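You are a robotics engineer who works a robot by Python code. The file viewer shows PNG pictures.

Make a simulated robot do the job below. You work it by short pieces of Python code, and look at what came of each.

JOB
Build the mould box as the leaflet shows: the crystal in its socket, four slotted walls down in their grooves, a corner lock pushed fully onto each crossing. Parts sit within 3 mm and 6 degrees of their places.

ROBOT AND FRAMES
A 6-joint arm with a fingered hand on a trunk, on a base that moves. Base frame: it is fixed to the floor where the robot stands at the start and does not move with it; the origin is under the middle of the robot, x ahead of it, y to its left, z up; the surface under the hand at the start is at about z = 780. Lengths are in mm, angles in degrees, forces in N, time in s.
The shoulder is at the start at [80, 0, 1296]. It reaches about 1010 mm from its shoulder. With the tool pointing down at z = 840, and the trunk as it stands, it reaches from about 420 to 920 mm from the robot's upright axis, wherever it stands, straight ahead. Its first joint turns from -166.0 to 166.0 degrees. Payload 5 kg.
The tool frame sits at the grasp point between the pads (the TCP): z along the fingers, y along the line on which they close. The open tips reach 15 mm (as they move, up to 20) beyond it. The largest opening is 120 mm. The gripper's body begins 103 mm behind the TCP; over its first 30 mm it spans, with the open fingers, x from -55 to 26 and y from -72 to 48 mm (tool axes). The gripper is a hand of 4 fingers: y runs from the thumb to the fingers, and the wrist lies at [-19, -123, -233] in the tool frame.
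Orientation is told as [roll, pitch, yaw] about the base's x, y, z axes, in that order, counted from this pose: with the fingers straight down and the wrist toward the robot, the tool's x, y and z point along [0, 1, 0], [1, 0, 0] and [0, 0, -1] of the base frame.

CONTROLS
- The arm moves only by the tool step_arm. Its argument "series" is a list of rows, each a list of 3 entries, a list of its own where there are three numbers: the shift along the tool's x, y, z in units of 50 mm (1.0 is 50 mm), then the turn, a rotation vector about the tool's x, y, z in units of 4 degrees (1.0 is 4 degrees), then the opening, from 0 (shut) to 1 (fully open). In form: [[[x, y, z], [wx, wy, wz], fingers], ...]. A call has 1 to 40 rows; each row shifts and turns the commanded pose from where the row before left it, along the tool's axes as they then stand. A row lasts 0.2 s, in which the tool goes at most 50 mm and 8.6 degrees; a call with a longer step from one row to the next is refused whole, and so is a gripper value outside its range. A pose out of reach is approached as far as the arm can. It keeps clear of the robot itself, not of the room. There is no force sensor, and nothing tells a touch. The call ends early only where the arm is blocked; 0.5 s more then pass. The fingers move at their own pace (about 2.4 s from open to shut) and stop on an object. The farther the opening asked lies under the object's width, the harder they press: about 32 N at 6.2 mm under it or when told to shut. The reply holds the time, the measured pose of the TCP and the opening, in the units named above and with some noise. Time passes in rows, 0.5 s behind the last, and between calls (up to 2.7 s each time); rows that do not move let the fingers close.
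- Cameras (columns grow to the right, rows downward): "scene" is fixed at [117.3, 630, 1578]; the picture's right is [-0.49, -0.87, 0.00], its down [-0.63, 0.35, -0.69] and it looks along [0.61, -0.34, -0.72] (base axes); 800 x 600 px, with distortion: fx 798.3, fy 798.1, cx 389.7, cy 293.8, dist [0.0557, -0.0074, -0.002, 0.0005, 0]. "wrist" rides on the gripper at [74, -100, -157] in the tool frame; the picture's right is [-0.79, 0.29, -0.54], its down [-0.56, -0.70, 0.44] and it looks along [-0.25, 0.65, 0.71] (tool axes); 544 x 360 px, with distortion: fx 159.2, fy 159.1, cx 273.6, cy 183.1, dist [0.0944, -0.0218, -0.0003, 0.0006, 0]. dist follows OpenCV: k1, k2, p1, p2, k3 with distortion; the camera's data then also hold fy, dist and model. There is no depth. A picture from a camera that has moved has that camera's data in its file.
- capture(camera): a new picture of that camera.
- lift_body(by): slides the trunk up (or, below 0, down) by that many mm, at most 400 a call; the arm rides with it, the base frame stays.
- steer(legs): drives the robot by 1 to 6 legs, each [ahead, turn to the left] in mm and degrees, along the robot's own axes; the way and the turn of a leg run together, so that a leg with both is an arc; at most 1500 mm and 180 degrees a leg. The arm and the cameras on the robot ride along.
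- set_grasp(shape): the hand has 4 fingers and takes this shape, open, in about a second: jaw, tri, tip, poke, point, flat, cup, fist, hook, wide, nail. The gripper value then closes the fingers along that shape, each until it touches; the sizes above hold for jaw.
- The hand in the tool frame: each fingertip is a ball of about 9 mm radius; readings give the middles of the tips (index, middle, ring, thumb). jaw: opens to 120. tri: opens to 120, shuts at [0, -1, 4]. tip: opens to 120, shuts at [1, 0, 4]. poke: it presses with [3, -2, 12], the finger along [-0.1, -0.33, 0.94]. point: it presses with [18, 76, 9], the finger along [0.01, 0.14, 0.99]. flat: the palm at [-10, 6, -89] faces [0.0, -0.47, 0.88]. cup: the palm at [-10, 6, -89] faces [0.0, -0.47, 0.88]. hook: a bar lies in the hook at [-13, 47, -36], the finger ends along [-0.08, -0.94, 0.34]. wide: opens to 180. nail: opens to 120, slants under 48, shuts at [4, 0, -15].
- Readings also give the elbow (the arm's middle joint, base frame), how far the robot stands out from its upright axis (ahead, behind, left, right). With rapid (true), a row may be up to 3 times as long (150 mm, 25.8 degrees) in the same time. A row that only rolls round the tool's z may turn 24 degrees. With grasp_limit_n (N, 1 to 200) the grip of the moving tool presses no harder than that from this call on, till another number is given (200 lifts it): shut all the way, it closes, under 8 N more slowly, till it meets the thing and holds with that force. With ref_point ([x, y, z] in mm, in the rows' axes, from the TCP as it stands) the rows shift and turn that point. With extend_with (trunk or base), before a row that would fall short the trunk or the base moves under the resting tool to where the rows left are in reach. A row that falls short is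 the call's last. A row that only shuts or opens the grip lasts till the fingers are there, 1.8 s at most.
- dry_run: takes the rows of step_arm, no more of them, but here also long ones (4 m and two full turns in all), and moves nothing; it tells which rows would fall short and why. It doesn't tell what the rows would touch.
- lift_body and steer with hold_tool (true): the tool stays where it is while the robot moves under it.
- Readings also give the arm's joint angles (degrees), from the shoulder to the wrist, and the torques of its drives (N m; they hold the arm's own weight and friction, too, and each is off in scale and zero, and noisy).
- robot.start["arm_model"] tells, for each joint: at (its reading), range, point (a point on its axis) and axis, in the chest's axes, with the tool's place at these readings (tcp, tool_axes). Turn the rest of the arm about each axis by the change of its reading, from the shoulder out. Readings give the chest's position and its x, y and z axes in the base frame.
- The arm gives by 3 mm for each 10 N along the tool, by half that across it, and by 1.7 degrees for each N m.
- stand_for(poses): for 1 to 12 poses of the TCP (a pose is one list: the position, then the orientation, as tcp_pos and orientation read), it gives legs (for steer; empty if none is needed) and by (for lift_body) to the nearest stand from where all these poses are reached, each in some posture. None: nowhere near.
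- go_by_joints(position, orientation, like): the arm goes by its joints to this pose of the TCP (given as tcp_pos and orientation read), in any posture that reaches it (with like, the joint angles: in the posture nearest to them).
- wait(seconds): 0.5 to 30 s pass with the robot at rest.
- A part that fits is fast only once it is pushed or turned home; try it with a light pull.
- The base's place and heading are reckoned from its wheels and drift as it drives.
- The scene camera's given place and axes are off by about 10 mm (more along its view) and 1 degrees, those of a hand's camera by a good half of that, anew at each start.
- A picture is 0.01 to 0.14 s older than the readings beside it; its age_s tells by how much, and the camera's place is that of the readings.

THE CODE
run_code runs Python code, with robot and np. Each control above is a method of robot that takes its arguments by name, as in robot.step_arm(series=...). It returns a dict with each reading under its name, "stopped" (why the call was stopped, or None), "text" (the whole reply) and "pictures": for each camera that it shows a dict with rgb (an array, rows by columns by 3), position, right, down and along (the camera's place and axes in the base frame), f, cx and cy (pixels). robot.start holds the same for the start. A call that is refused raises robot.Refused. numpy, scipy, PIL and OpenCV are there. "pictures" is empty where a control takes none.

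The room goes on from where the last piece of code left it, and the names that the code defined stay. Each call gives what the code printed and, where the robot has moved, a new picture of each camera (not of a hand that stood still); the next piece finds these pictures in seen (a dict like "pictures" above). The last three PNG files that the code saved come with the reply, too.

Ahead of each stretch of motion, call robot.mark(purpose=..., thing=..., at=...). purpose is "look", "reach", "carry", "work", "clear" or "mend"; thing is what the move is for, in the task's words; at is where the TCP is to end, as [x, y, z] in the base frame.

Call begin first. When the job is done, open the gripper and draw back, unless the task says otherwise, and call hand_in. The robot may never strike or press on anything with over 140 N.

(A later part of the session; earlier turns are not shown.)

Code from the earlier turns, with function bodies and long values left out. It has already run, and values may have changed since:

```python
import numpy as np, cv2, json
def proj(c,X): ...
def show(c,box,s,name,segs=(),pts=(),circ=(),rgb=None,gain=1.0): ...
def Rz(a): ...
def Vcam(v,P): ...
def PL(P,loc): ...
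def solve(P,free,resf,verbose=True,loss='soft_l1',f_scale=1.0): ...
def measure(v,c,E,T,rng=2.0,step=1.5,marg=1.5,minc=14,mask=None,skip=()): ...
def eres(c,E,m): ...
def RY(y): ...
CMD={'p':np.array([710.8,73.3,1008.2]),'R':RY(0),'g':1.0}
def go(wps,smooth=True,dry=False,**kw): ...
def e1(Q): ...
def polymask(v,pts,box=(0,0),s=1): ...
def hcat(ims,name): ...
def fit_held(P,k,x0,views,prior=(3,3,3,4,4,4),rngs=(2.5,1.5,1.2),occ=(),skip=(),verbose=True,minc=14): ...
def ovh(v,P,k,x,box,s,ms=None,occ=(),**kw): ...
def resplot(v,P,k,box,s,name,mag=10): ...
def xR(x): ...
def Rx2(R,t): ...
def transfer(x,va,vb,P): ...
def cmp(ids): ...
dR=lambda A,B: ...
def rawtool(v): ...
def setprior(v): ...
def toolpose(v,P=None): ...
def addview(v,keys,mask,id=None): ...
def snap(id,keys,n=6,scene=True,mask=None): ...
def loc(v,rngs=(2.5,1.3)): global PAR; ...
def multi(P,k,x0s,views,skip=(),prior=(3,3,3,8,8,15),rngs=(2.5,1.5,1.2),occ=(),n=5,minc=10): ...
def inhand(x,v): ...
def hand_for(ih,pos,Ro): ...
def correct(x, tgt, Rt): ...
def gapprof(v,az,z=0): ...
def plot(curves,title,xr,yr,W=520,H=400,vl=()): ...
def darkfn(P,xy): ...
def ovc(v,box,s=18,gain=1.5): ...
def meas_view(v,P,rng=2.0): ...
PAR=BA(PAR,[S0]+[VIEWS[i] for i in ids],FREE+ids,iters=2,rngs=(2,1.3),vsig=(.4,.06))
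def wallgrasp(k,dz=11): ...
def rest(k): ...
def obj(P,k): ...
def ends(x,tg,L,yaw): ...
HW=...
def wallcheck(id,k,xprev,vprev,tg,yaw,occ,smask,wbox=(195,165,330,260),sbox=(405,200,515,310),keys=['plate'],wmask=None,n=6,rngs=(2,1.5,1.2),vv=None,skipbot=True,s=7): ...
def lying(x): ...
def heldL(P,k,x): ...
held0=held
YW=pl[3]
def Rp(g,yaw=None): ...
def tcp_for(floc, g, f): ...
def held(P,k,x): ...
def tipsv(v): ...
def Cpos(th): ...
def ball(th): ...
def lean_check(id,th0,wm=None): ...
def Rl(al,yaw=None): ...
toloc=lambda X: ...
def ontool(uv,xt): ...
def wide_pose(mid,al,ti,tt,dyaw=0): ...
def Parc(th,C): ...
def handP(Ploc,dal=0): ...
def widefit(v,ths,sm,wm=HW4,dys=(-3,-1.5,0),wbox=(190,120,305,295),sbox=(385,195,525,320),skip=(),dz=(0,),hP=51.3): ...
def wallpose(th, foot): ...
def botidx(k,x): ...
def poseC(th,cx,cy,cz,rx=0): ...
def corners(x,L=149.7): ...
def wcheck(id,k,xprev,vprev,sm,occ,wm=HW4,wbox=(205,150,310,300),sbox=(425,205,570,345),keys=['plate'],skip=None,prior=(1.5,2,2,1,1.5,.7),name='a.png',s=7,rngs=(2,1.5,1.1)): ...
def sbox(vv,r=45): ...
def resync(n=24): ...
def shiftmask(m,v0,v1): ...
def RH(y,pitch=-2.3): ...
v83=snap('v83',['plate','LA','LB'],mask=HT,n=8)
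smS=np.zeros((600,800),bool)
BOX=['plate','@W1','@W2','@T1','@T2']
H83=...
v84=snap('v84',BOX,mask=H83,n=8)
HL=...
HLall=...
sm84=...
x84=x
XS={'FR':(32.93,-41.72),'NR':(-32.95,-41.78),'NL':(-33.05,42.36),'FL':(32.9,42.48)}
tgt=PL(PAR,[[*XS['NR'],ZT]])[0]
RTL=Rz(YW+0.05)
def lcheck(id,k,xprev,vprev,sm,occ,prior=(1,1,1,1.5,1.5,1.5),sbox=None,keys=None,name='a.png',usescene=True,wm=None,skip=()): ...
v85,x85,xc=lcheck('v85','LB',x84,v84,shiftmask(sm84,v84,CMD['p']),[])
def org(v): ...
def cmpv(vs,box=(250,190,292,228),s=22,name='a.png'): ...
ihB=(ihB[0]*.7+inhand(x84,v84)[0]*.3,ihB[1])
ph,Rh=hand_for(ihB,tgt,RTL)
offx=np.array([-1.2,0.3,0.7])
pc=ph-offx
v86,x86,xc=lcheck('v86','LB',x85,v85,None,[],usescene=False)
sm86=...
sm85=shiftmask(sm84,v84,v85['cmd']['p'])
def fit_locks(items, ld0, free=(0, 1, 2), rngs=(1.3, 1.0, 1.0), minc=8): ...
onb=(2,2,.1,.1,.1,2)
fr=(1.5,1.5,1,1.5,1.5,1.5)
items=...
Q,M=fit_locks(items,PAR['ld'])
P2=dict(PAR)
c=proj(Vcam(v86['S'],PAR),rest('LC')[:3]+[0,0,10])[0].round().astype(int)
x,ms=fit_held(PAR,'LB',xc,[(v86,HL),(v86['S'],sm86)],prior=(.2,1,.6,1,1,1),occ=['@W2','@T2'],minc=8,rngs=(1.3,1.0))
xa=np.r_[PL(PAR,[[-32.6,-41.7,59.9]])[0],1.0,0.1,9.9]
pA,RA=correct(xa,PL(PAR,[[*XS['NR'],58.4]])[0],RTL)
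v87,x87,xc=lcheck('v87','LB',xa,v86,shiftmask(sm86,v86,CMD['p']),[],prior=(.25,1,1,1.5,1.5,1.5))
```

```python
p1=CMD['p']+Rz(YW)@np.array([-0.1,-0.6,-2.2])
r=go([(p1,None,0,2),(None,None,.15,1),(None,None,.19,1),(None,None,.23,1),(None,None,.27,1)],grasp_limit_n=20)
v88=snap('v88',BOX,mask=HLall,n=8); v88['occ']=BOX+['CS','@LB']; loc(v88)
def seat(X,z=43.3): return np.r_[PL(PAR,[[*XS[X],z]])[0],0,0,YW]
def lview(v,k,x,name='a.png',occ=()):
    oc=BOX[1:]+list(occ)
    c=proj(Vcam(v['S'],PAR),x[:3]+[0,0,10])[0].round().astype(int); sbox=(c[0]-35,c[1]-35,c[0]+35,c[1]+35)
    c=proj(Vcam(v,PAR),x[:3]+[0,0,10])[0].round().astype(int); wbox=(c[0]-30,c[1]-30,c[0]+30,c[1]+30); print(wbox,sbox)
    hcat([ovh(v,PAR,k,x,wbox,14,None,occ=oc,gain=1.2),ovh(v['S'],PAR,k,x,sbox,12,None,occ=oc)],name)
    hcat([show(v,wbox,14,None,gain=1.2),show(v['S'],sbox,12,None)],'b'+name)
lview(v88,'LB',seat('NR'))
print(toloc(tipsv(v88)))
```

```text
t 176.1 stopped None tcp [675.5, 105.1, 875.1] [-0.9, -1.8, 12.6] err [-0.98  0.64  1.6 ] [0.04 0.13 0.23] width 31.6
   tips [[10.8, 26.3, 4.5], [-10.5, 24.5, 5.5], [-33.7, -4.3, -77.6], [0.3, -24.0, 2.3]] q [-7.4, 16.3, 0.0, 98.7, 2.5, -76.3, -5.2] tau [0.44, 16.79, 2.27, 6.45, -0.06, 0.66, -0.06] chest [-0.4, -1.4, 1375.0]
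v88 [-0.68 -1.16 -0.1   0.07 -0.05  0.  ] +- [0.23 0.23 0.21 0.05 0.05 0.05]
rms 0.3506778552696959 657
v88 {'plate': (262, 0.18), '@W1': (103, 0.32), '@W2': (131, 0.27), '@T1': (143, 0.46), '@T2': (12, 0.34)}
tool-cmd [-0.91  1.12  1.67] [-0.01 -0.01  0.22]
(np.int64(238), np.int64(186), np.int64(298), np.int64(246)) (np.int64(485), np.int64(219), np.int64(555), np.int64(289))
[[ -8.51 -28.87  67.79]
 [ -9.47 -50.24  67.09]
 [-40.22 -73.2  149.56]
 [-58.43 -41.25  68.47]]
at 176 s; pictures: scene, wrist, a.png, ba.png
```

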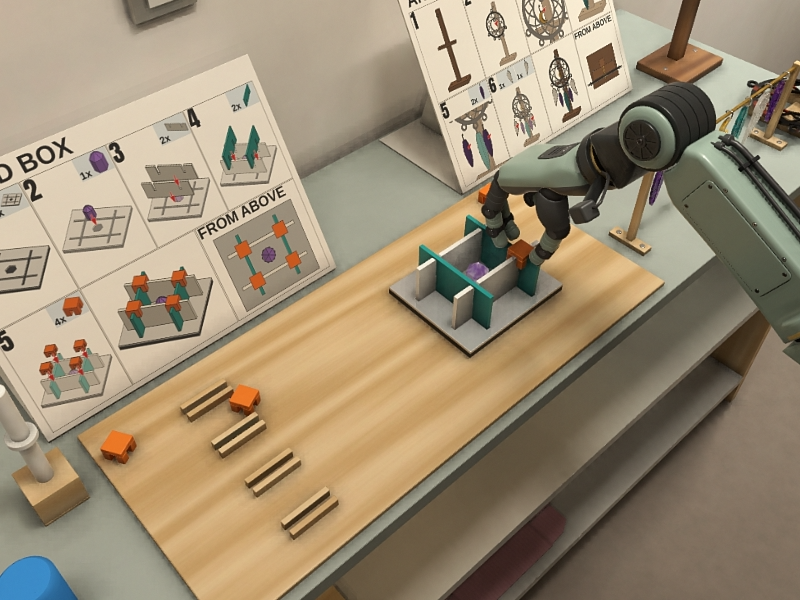

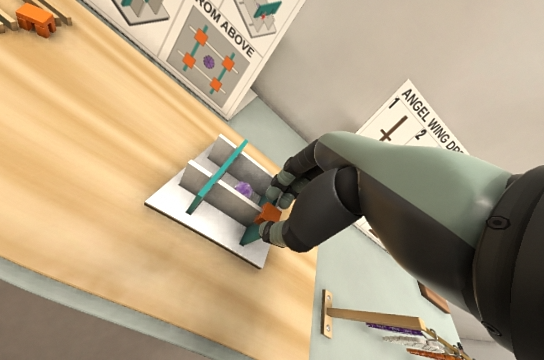

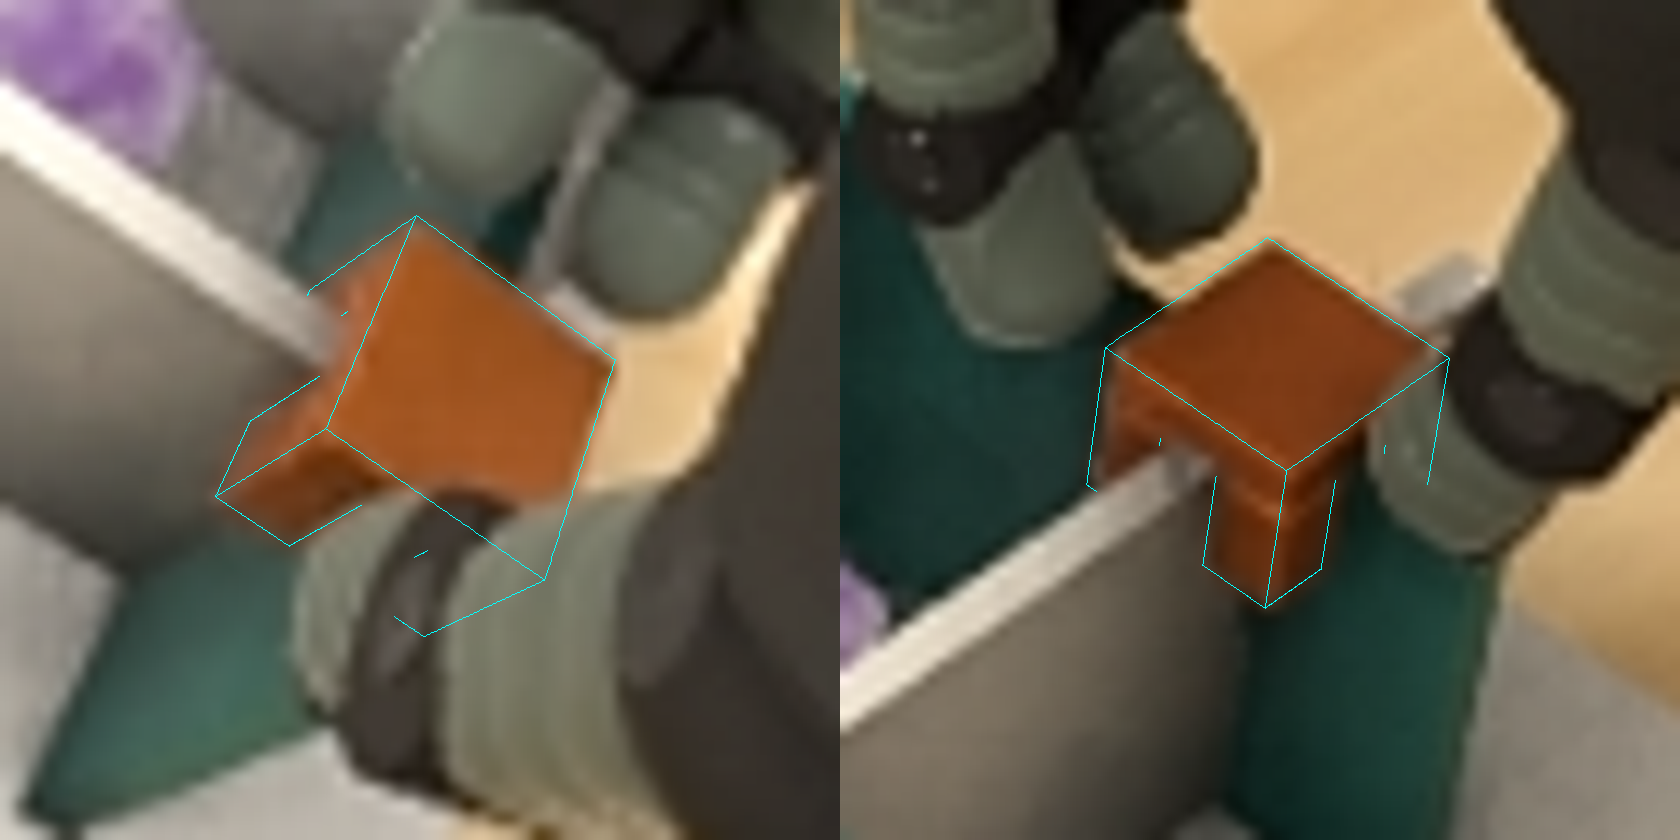

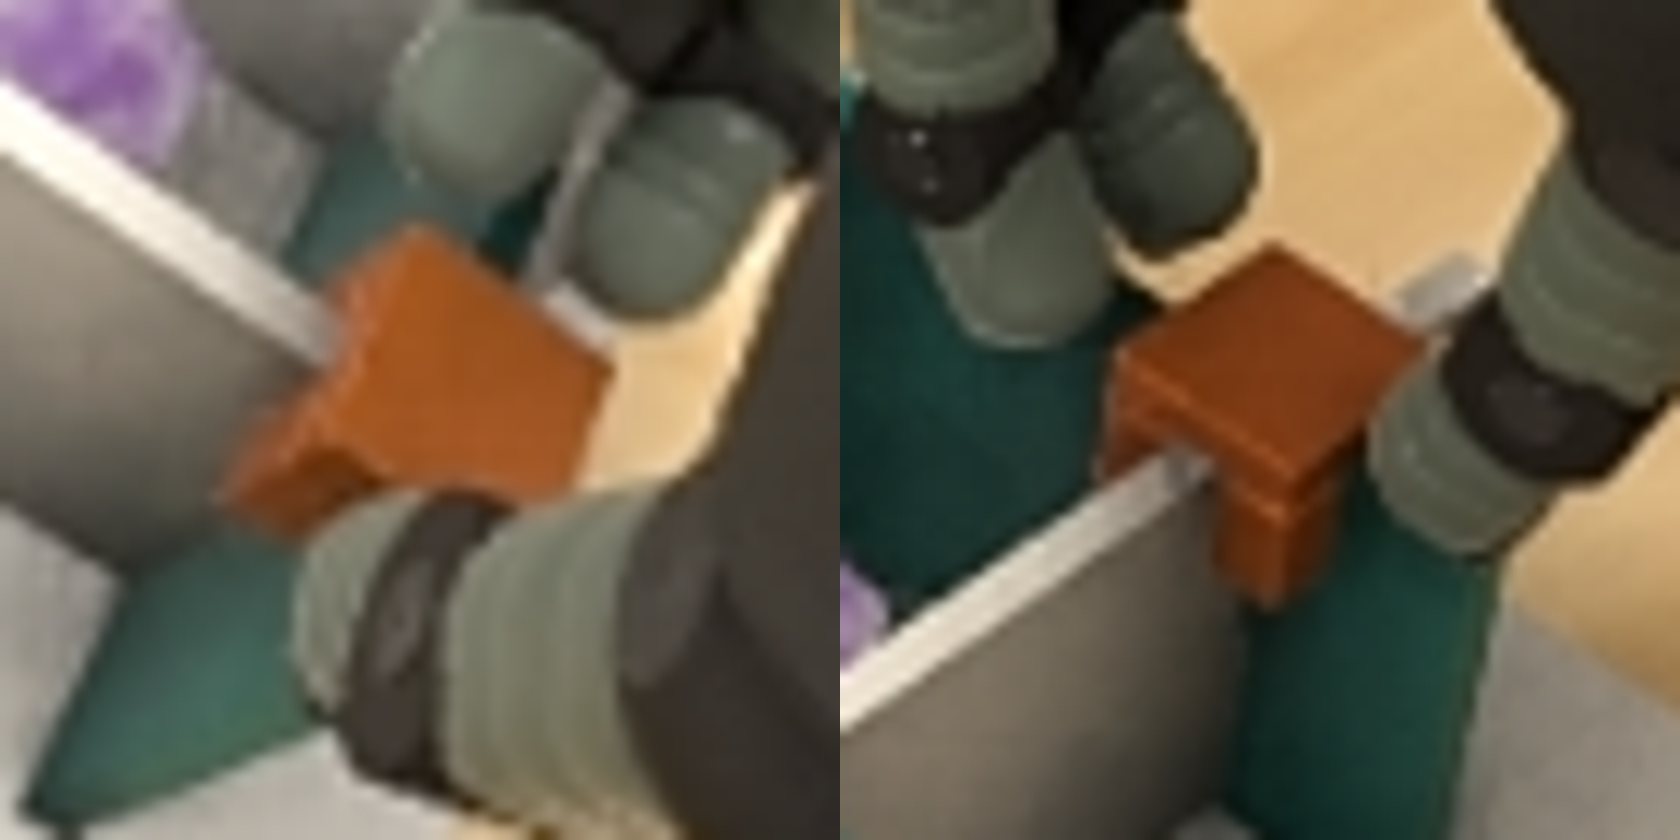

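```python
w88=polymask(v88,[(280,700),(285,590),(330,520),(400,485),(460,480),(530,495),(670,470),(720,400),(840,200),(840,840),(330,840)],(238,186),14)
s88=polymask(v88['S'],[(515,460),(530,390),(590,335),(660,270),(720,100),(840,100),(840,420),(680,530),(630,565),(560,540)],(485,219),12)
PAR['ld']=np.array([12.68,19.85,3.95,13.])
x,ms=fit_held(PAR,'LB',seat('NR'),[(v88,w88),(v88['S'],s88)],prior=(.6,.6,2,1.5,1.5,2),occ=['@W2','@T2'],minc=8,rngs=(1.3,1.0))
print(toloc(x[:3]),x[3:]); x88=x; PAR['@LB']=x
hcat([ovh(v88['S'],PAR,'LB',x,(498,232,542,276),20,ms[1],occ=['@W2','@T2']),show(v88['S'],(498,232,542,276),20,None,gain=1.5)],'a.png')
```

```text
x [677.33 104.24 846.72   0.15  -0.81  11.44] +- [0.31 0.25 0.36 0.65 0.69 0.57]
rms 0.47148502137768167 160
[(70, 0.3), (84, 0.36)]
[[-33.05 -42.23  43.13]] [ 0.15 -0.81 11.44]
at 176 s; pictures: a.png
```

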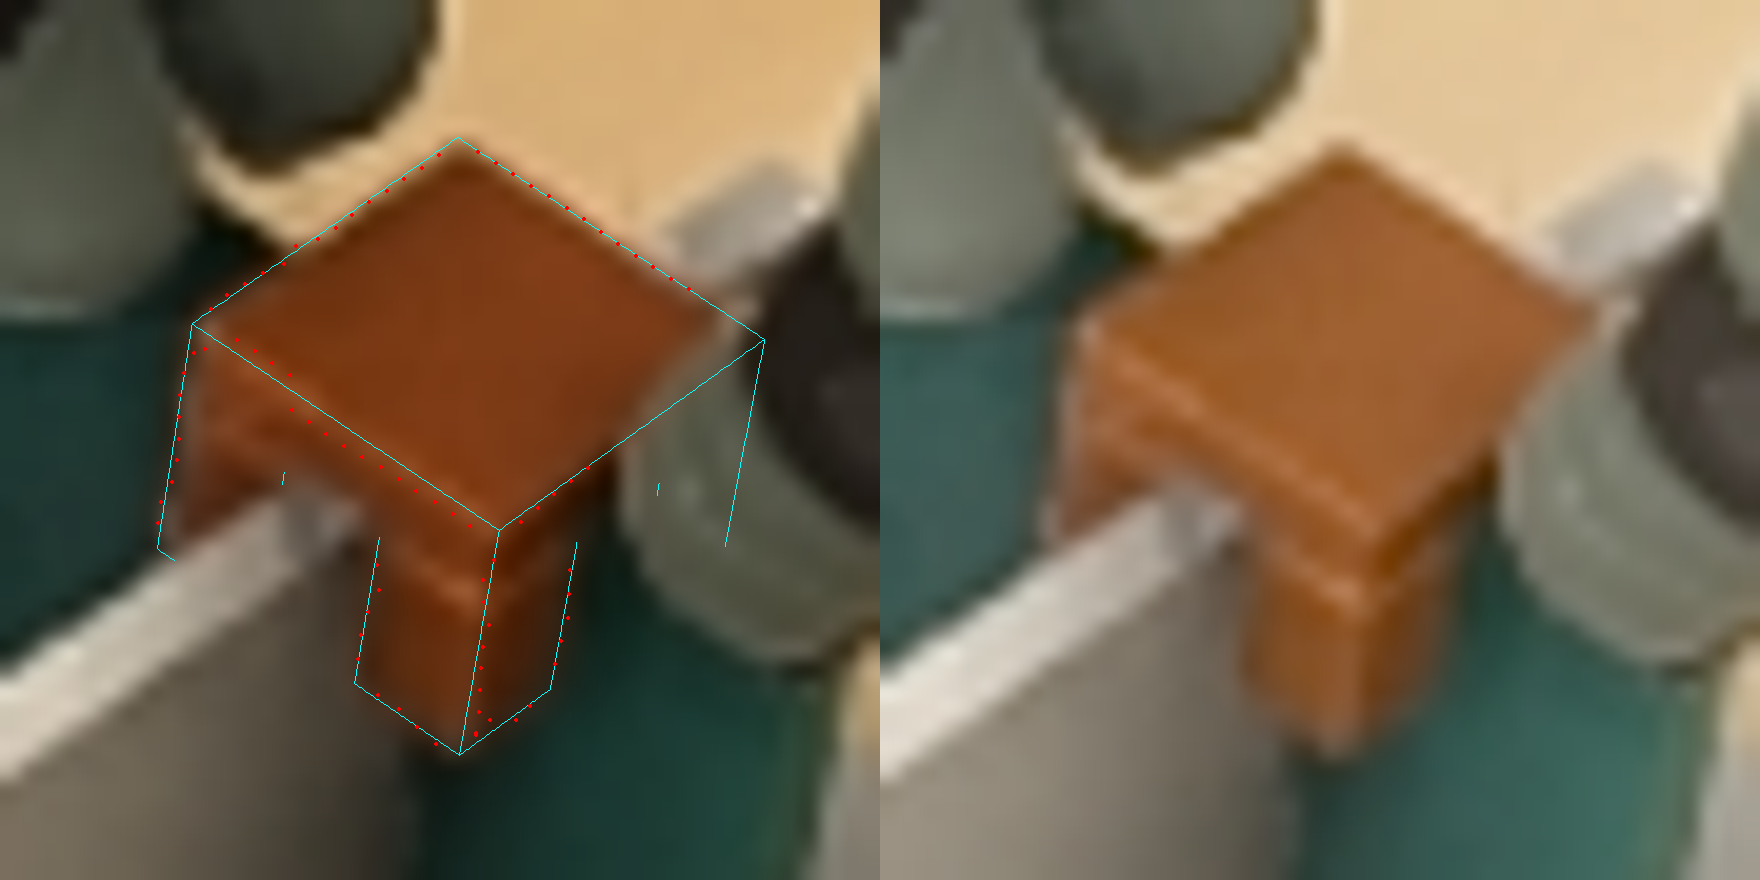

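```python
pt,Rt_=toolpose(v88); off=pt-CMD['p']; off[2]=0.2
pc=PL(PAR,[[-33.0+0.3,-42.0,79.0]])[0]-off
Rp=RH(YW+1,-1.8)
print(pc-CMD['p'])
robot.mark(purpose='work',thing='first corner lock',at=[round(float(a),1) for a in pc])
r=go([(pc+[0,0,4.5],Rp,.27,2),(None,None,.27,1),(None,None,0,1),(pc-[0,0,7.5],None,0,4)],grasp_limit_n=20)
v89=snap('v89',BOX,mask=HLall|HW,n=8); v89['occ']=BOX+['CS','@LB']; loc(v89)
lview(v89,'LB',x88)
print(toloc(tipsv(v89)))
```

```text
[ 2.05 -1.05  8.89]
t 179.6 stopped None tcp [678.9, 104.1, 880.6] [0.1, -2.1, 11.7] err [0.37 0.69 5.71] [ 0.16 -0.27  0.3 ] width 0.0
   tips [[10.5, 4.1, 4.1], [-10.7, 2.6, 3.3], [-33.0, -6.5, -75.8], [0.5, -4.7, 1.9]] q [-7.1, 16.7, 0.0, 98.7, 3.1, -76.4, -4.3] tau [0.57, 13.13, 2.27, 3.3, -0.2, 0.21, -0.06] chest [-1.9, 0.4, 1375.1]
v89 [-0.14  0.11  0.4   0.12  0.09 -0.05] +- [0.24 0.23 0.22 0.05 0.05 0.05]
rms 0.39831521157943633 651
v89 {'plate': (265, 0.23), '@W1': (101, 0.26), '@W2': (129, 0.53), '@T1': (137, 0.38), '@T2': (13, 0.41)}
tool-cmd [-0.05  1.58  5.01] [ 0.2  -0.48  0.26]
(np.int64(235), np.int64(189), np.int64(295), np.int64(249)) (np.int64(485), np.int64(219), np.int64(555), np.int64(289))
[[-27.75 -31.1   72.39]
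 [-28.81 -52.33  73.1 ]
 [-40.6  -75.04 151.72]
 [-36.41 -41.3   74.22]]
at 180 s; pictures: scene, wrist, a.png, ba.png
```

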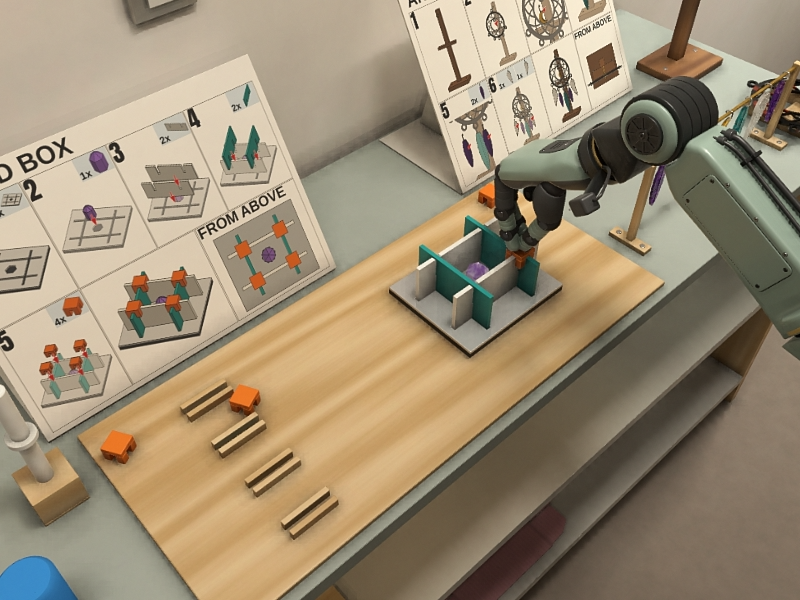

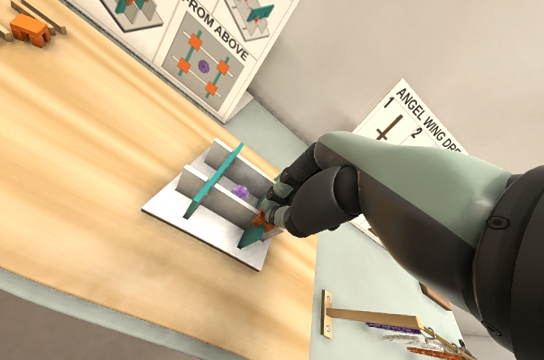

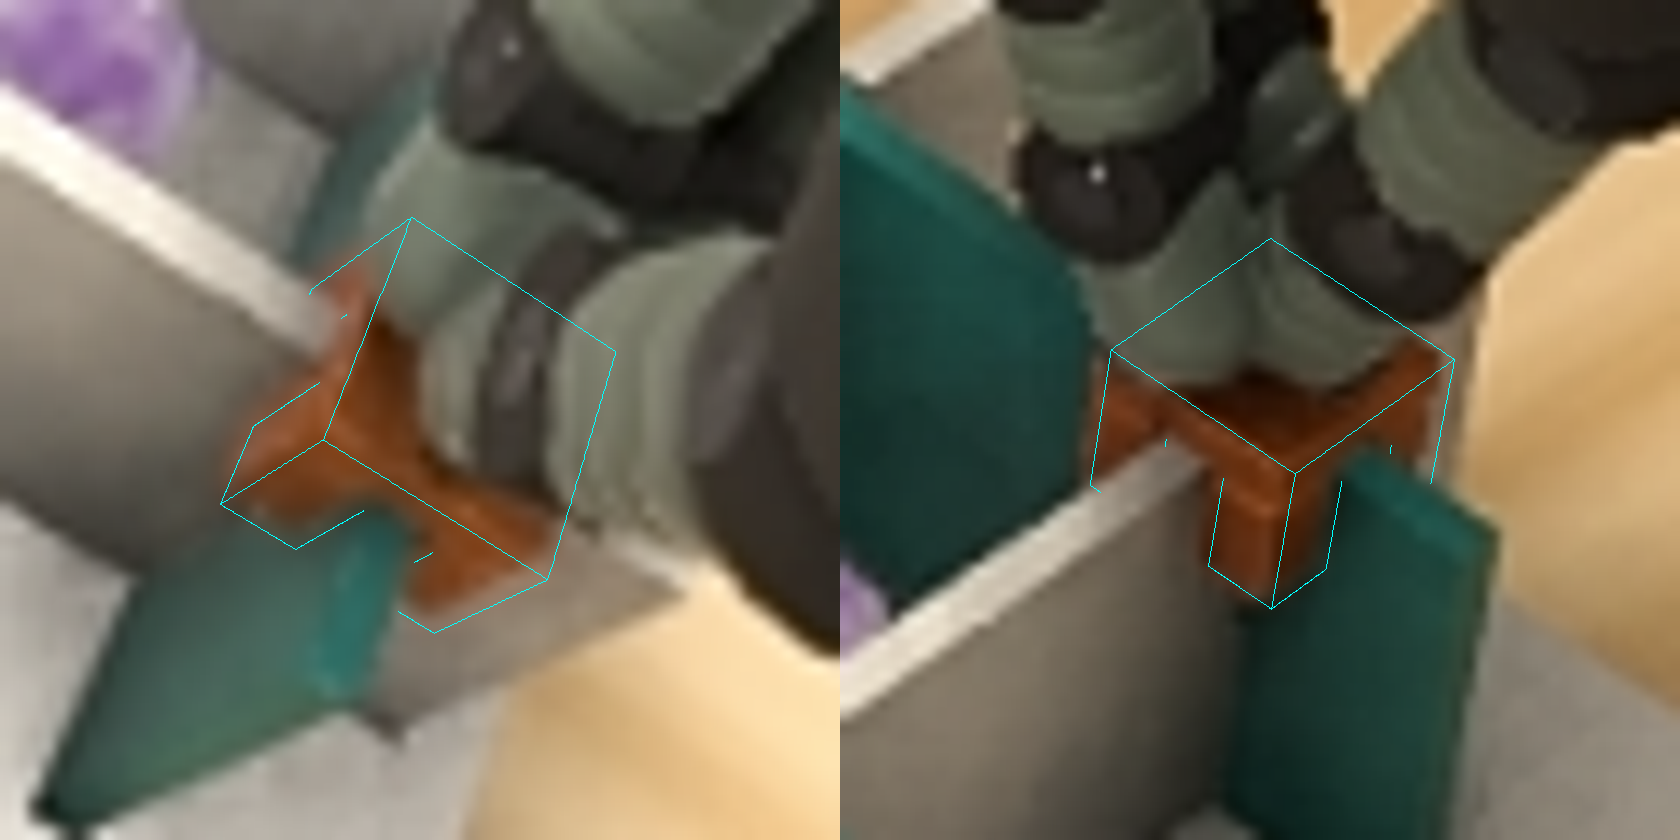

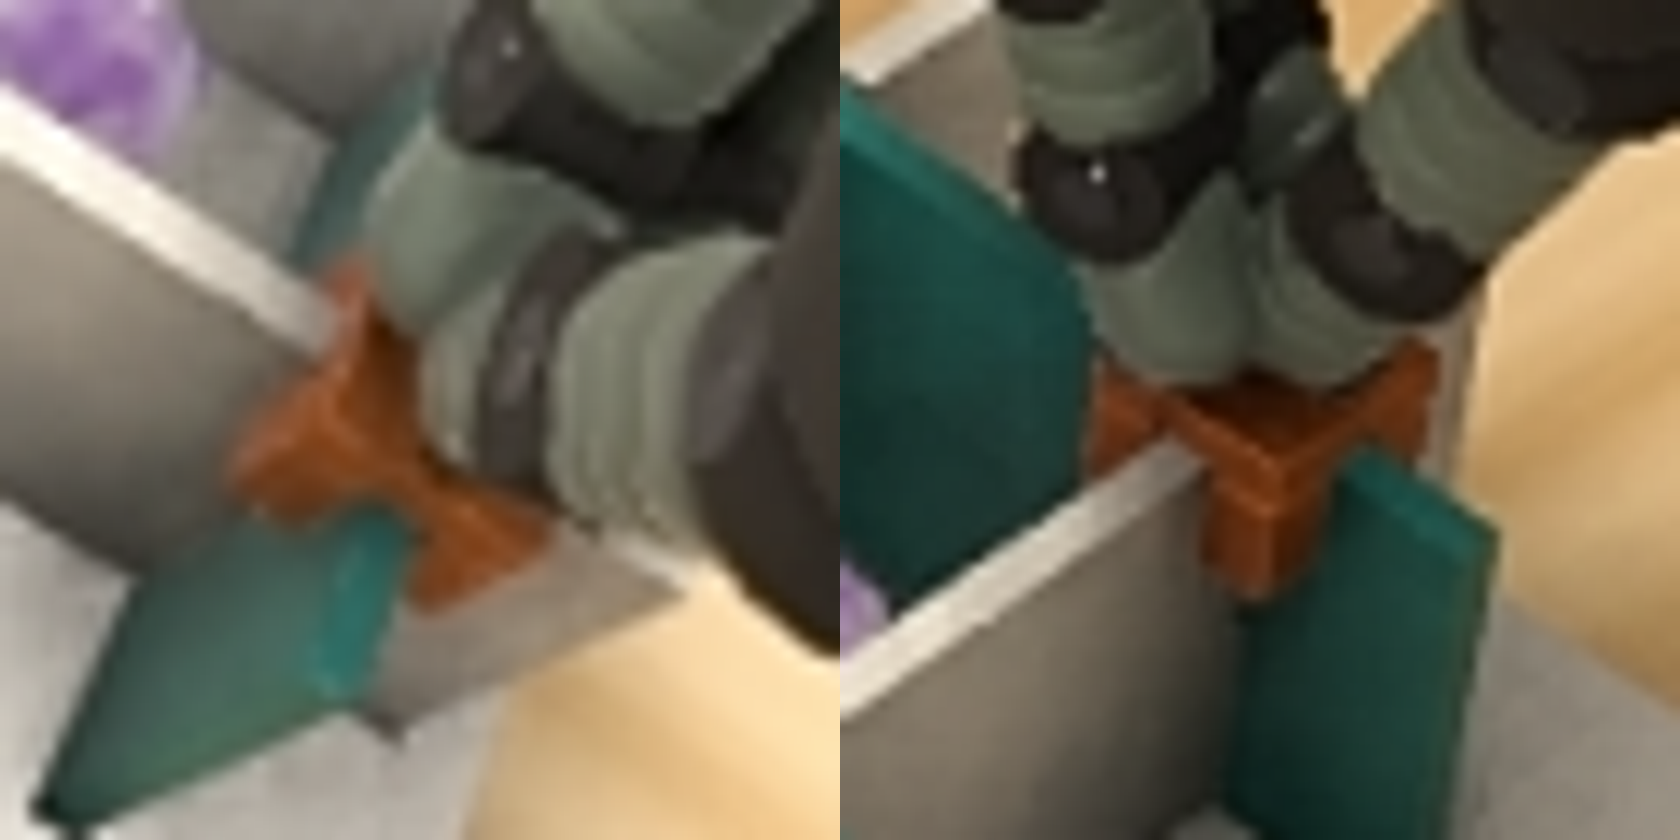

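```python
r=go([(CMD['p']+Rz(YW)@np.array([-0.5,-0.5,-5.5]),None,0,3)],grasp_limit_n=20)
v90=snap('v90',BOX,mask=HLall|HW,n=8); v90['occ']=BOX+['CS','@LB']; loc(v90)
lview(v90,'LB',x88)
print(toloc(tipsv(v90)))
```

```text
t 180.6 stopped None tcp [678.9, 103.8, 880.6] [0.2, -2.4, 11.7] err [ 0.77  0.97 11.21] [ 0.32 -0.55  0.3 ] width 0.0
   tips [[11.2, 3.9, 4.2], [-10.7, 2.6, 3.3], [-33.4, -5.2, -78.8], [0.5, -4.7, 1.9]] q [-6.9, 16.7, 0.0, 98.6, 3.3, -76.1, -4.4] tau [1.18, 7.92, 2.47, -0.75, -0.76, -0.27, -0.46] chest [-2.1, -0.4, 1375.5]
v90 [-0.72 -0.06  0.09  0.13  0.03 -0.  ] +- [0.24 0.23 0.21 0.05 0.05 0.05]
rms 0.3989916197368798 649
v90 {'plate': (263, 0.22), '@W1': (101, 0.29), '@W2': (130, 0.56), '@T1': (137, 0.35), '@T2': (12, 0.4)}
tool-cmd [ 0.33  1.92 10.57] [ 0.32 -0.68  0.32]
(np.int64(235), np.int64(189), np.int64(295), np.int64(249)) (np.int64(485), np.int64(219), np.int64(555), np.int64(289))
[[-28.02 -30.64  72.38]
 [-28.85 -52.56  73.16]
 [-39.74 -75.77 154.77]
 [-36.46 -41.54  74.27]]
at 181 s; pictures: scene, wrist, a.png, ba.png
```

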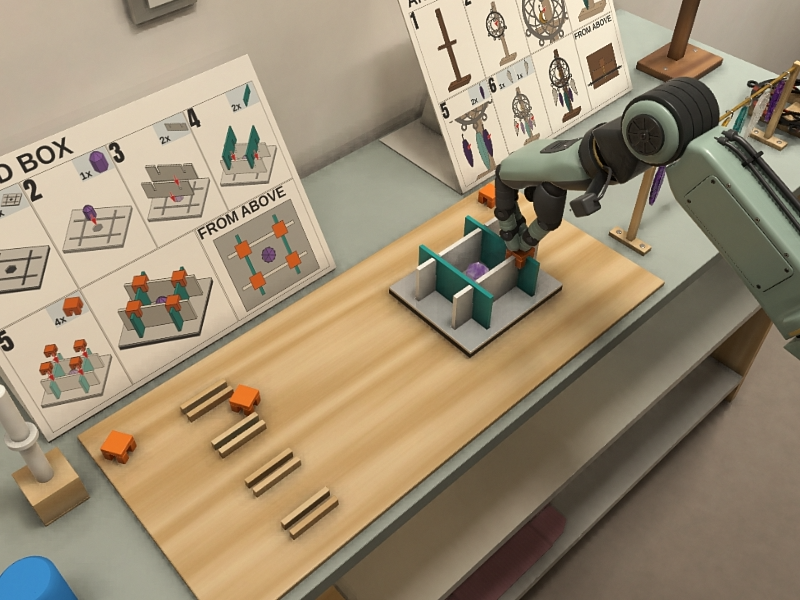

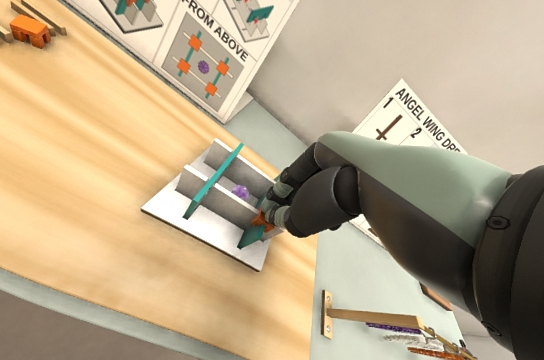

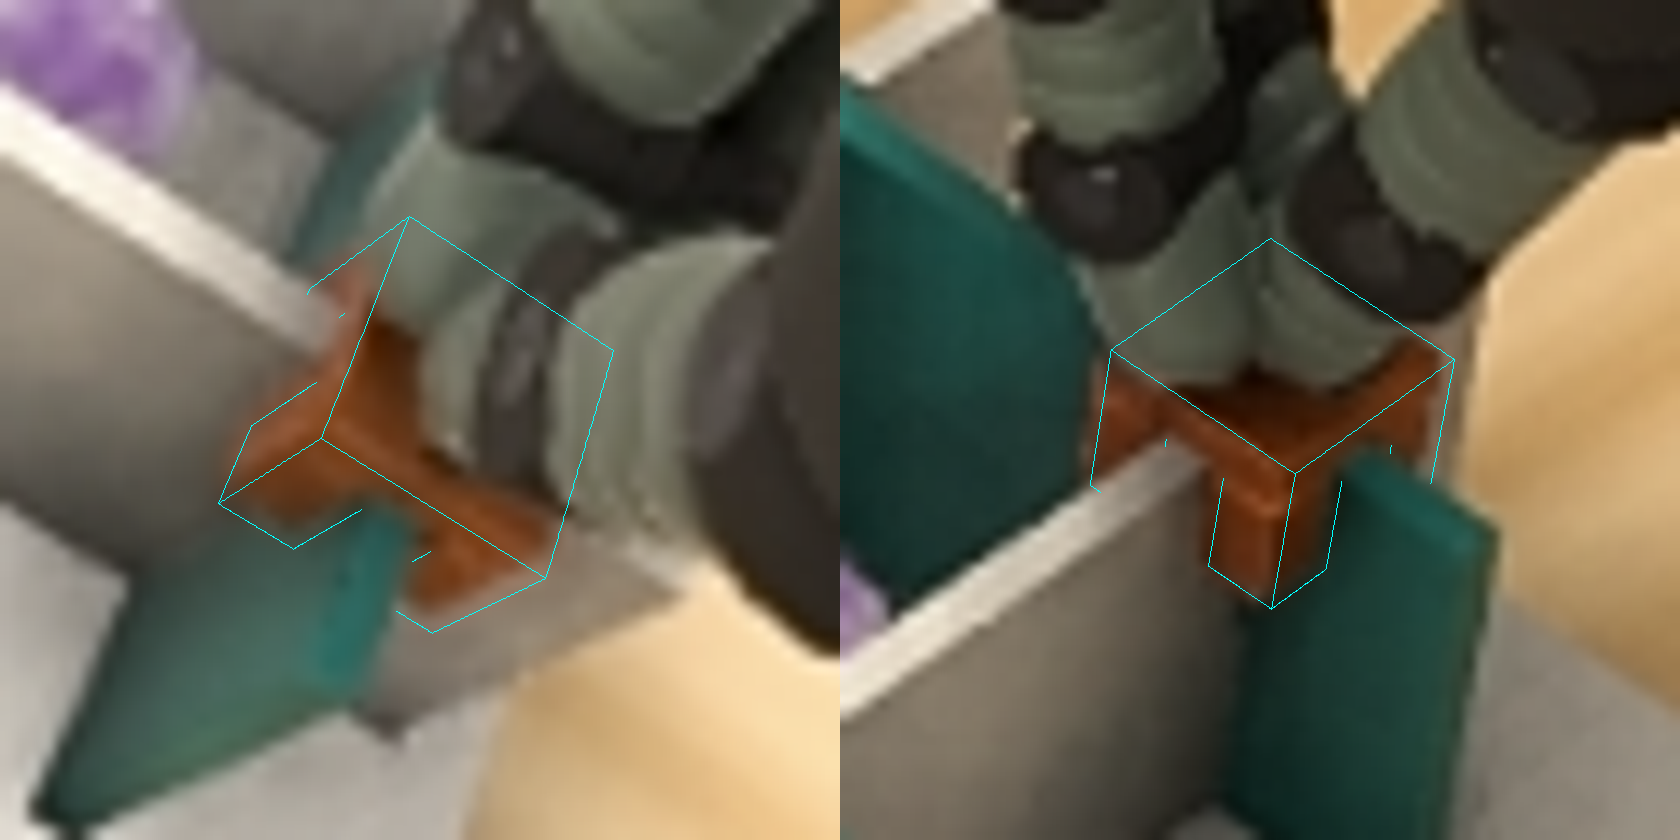

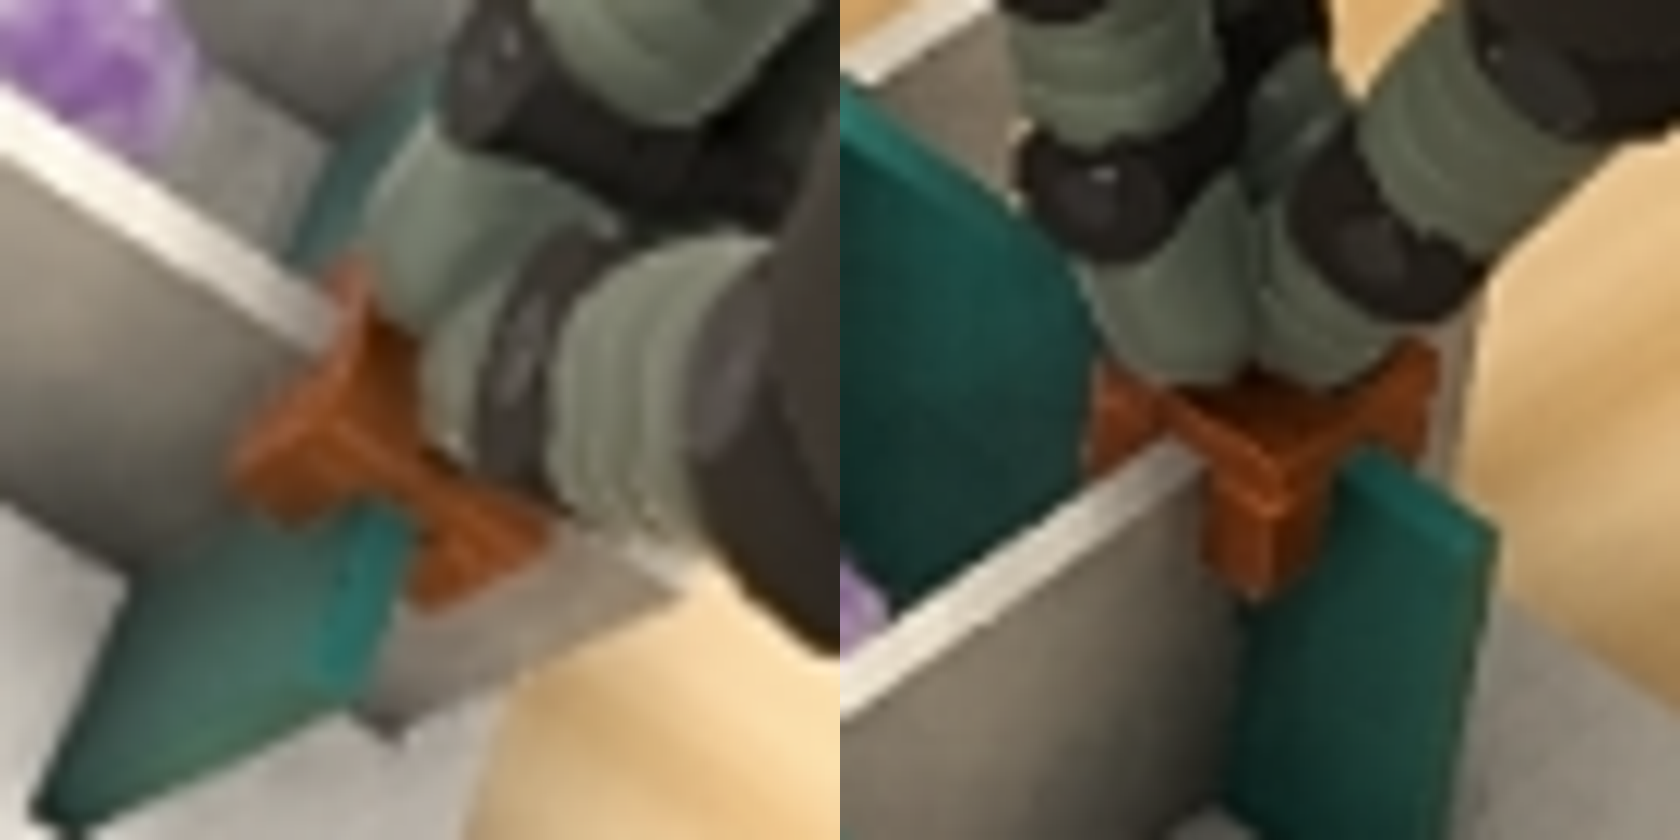

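```python
r=go([(CMD['p']+Rz(YW)@np.array([-0.4,-0.5,-7]),None,0,3)],grasp_limit_n=20)
p0=np.array([678.5,103.6,892.])
robot.mark(purpose='clear',thing='first corner lock',at=p0.tolist())
r=go([(p0-[0,0,12],None,0,3),(p0,None,0,1)])
RA_=RH(PAR['LA'][2]); gA=np.r_[PAR['LA'][:2],810.0]
robot.mark(purpose='reach',thing='second corner lock',at=[round(float(a),1) for a in gA])
r=go([(np.array([790,50,894.]),RH(14),.27,4),(gA+[-3,1,55],RA_,.31,2),(gA+[0,0,32],RA_,.31,2)])
v91=snap('v91',BOX,mask=H83,n=8); v91['occ']=BOX+['LA','@LB','CS']; loc(v91)
x,ms=fit_held(PAR,'LB',seat('NR'),[(v91,H83),(v91['S'],smS)],prior=(1,1,2,1.5,1.5,2),occ=BOX[1:],minc=8,rngs=(1.5,1.0))
print('LB',toloc(x[:3]),x[3:]); PAR['@LB']=x
lview(v91,'LB',x,name='c.png')
x,ms=fit_held(PAR,'LA',rest('LA'),[(v91,H83),(v91['S'],smS)],prior=(2,2,.1,.1,.1,2),occ=[],minc=8,rngs=(1.5,1.0))
print('LA',x,rest('LA')); xA=x
lview(v91,'LA',x)
```

```text
t 181.7 stopped None tcp [679.1, 103.8, 880.5] [0.3, -2.7, 11.7] err [ 1.27  1.54 18.11] [ 0.47 -0.82  0.31] width 0.0
   tips [[11.2, 3.9, 4.2], [-10.7, 2.6, 3.3], [-33.4, -5.2, -78.8], [0.5, -4.7, 1.9]] q [-6.9, 16.7, 0.0, 98.3, 3.4, -75.7, -4.4] tau [1.29, 1.55, 2.02, -6.2, -1.13, -1.04, -0.53] chest [-4.4, -1.1, 1375.1]
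t 183.1 stopped None tcp [677.1, 104.3, 891.9] [0.0, -2.0, 11.8] err [-1.4  0.7 -0.1] [ 0.04 -0.2   0.4 ] width 0.0
   tips [[11.2, 3.9, 4.2], [-10.7, 2.6, 3.3], [-33.4, -5.2, -78.8], [0.5, -4.7, 1.9]] q [-7.1, 17.3, 0.0, 100.4, 2.9, -78.9, -4.2] tau [0.38, 19.89, 2.02, 8.0, 0.08, 1.26, 0.0] chest [0.9, -0.3, 1375.7]
t 185.4 stopped None tcp [838.8, 25.6, 841.7] [0.1, -2.2, 15.4] err [ 0.02  0.47 -0.3 ] [0.07 0.12 0.31] width 36.6
   tips [[11.0, 26.2, 4.8], [-10.5, 28.3, 5.2], [-33.7, -8.5, -64.6], [-0.1, -28.9, 3.6]] q [2.6, 40.7, 0.0, 52.2, 13.8, -55.8, -21.9] tau [0.08, 28.05, 1.89, 8.17, 0.39, 1.04, 0.0] chest [1.0, -0.4, 1375.8]
v91 [-1.69  0.55 -0.98  0.34  0.13 -0.01] +- [0.11 0.12 0.12 0.03 0.04 0.03]
rms 0.4648619010560372 970
v91 {'plate': (451, 0.3), '@W1': (297, 0.29), '@W2': (38, 0.54), '@T1': (40, 0.71), '@T2': (138, 0.37)}
tool-cmd [-0.69  1.5   1.1 ] [ 0.2  -0.33  0.39]
x [677.58 104.45 847.12  -0.2   -0.83  10.83] +- [0.05 0.07 0.13 0.22 0.16 0.17]
rms 0.43292105355373295 250
[(140, 0.33), (104, 0.29)]
LB [[-32.76 -42.07  43.53]] [-0.2  -0.83 10.83]
(np.int64(-41), np.int64(287), np.int64(19), np.int64(347)) (np.int64(485), np.int64(218), np.int64(555), np.int64(288))
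x [840.12  24.83 790.25   0.01  -0.01  13.63] +- [0.25 0.17 0.1  0.1  0.1  0.83]
rms 0.8126143645027808 117
[(37, 0.53), (74, 0.68)]
LA [840.12  24.83 790.25   0.01  -0.01  13.63] [838.78  25.13 790.19   0.     0.    15.09]
(np.int64(229), np.int64(192), np.int64(289), np.int64(252)) (np.int64(456), np.int64(162), np.int64(526), np.int64(232))
at 185 s; pictures: scene, wrist, bc.png, a.png, ba.png
```

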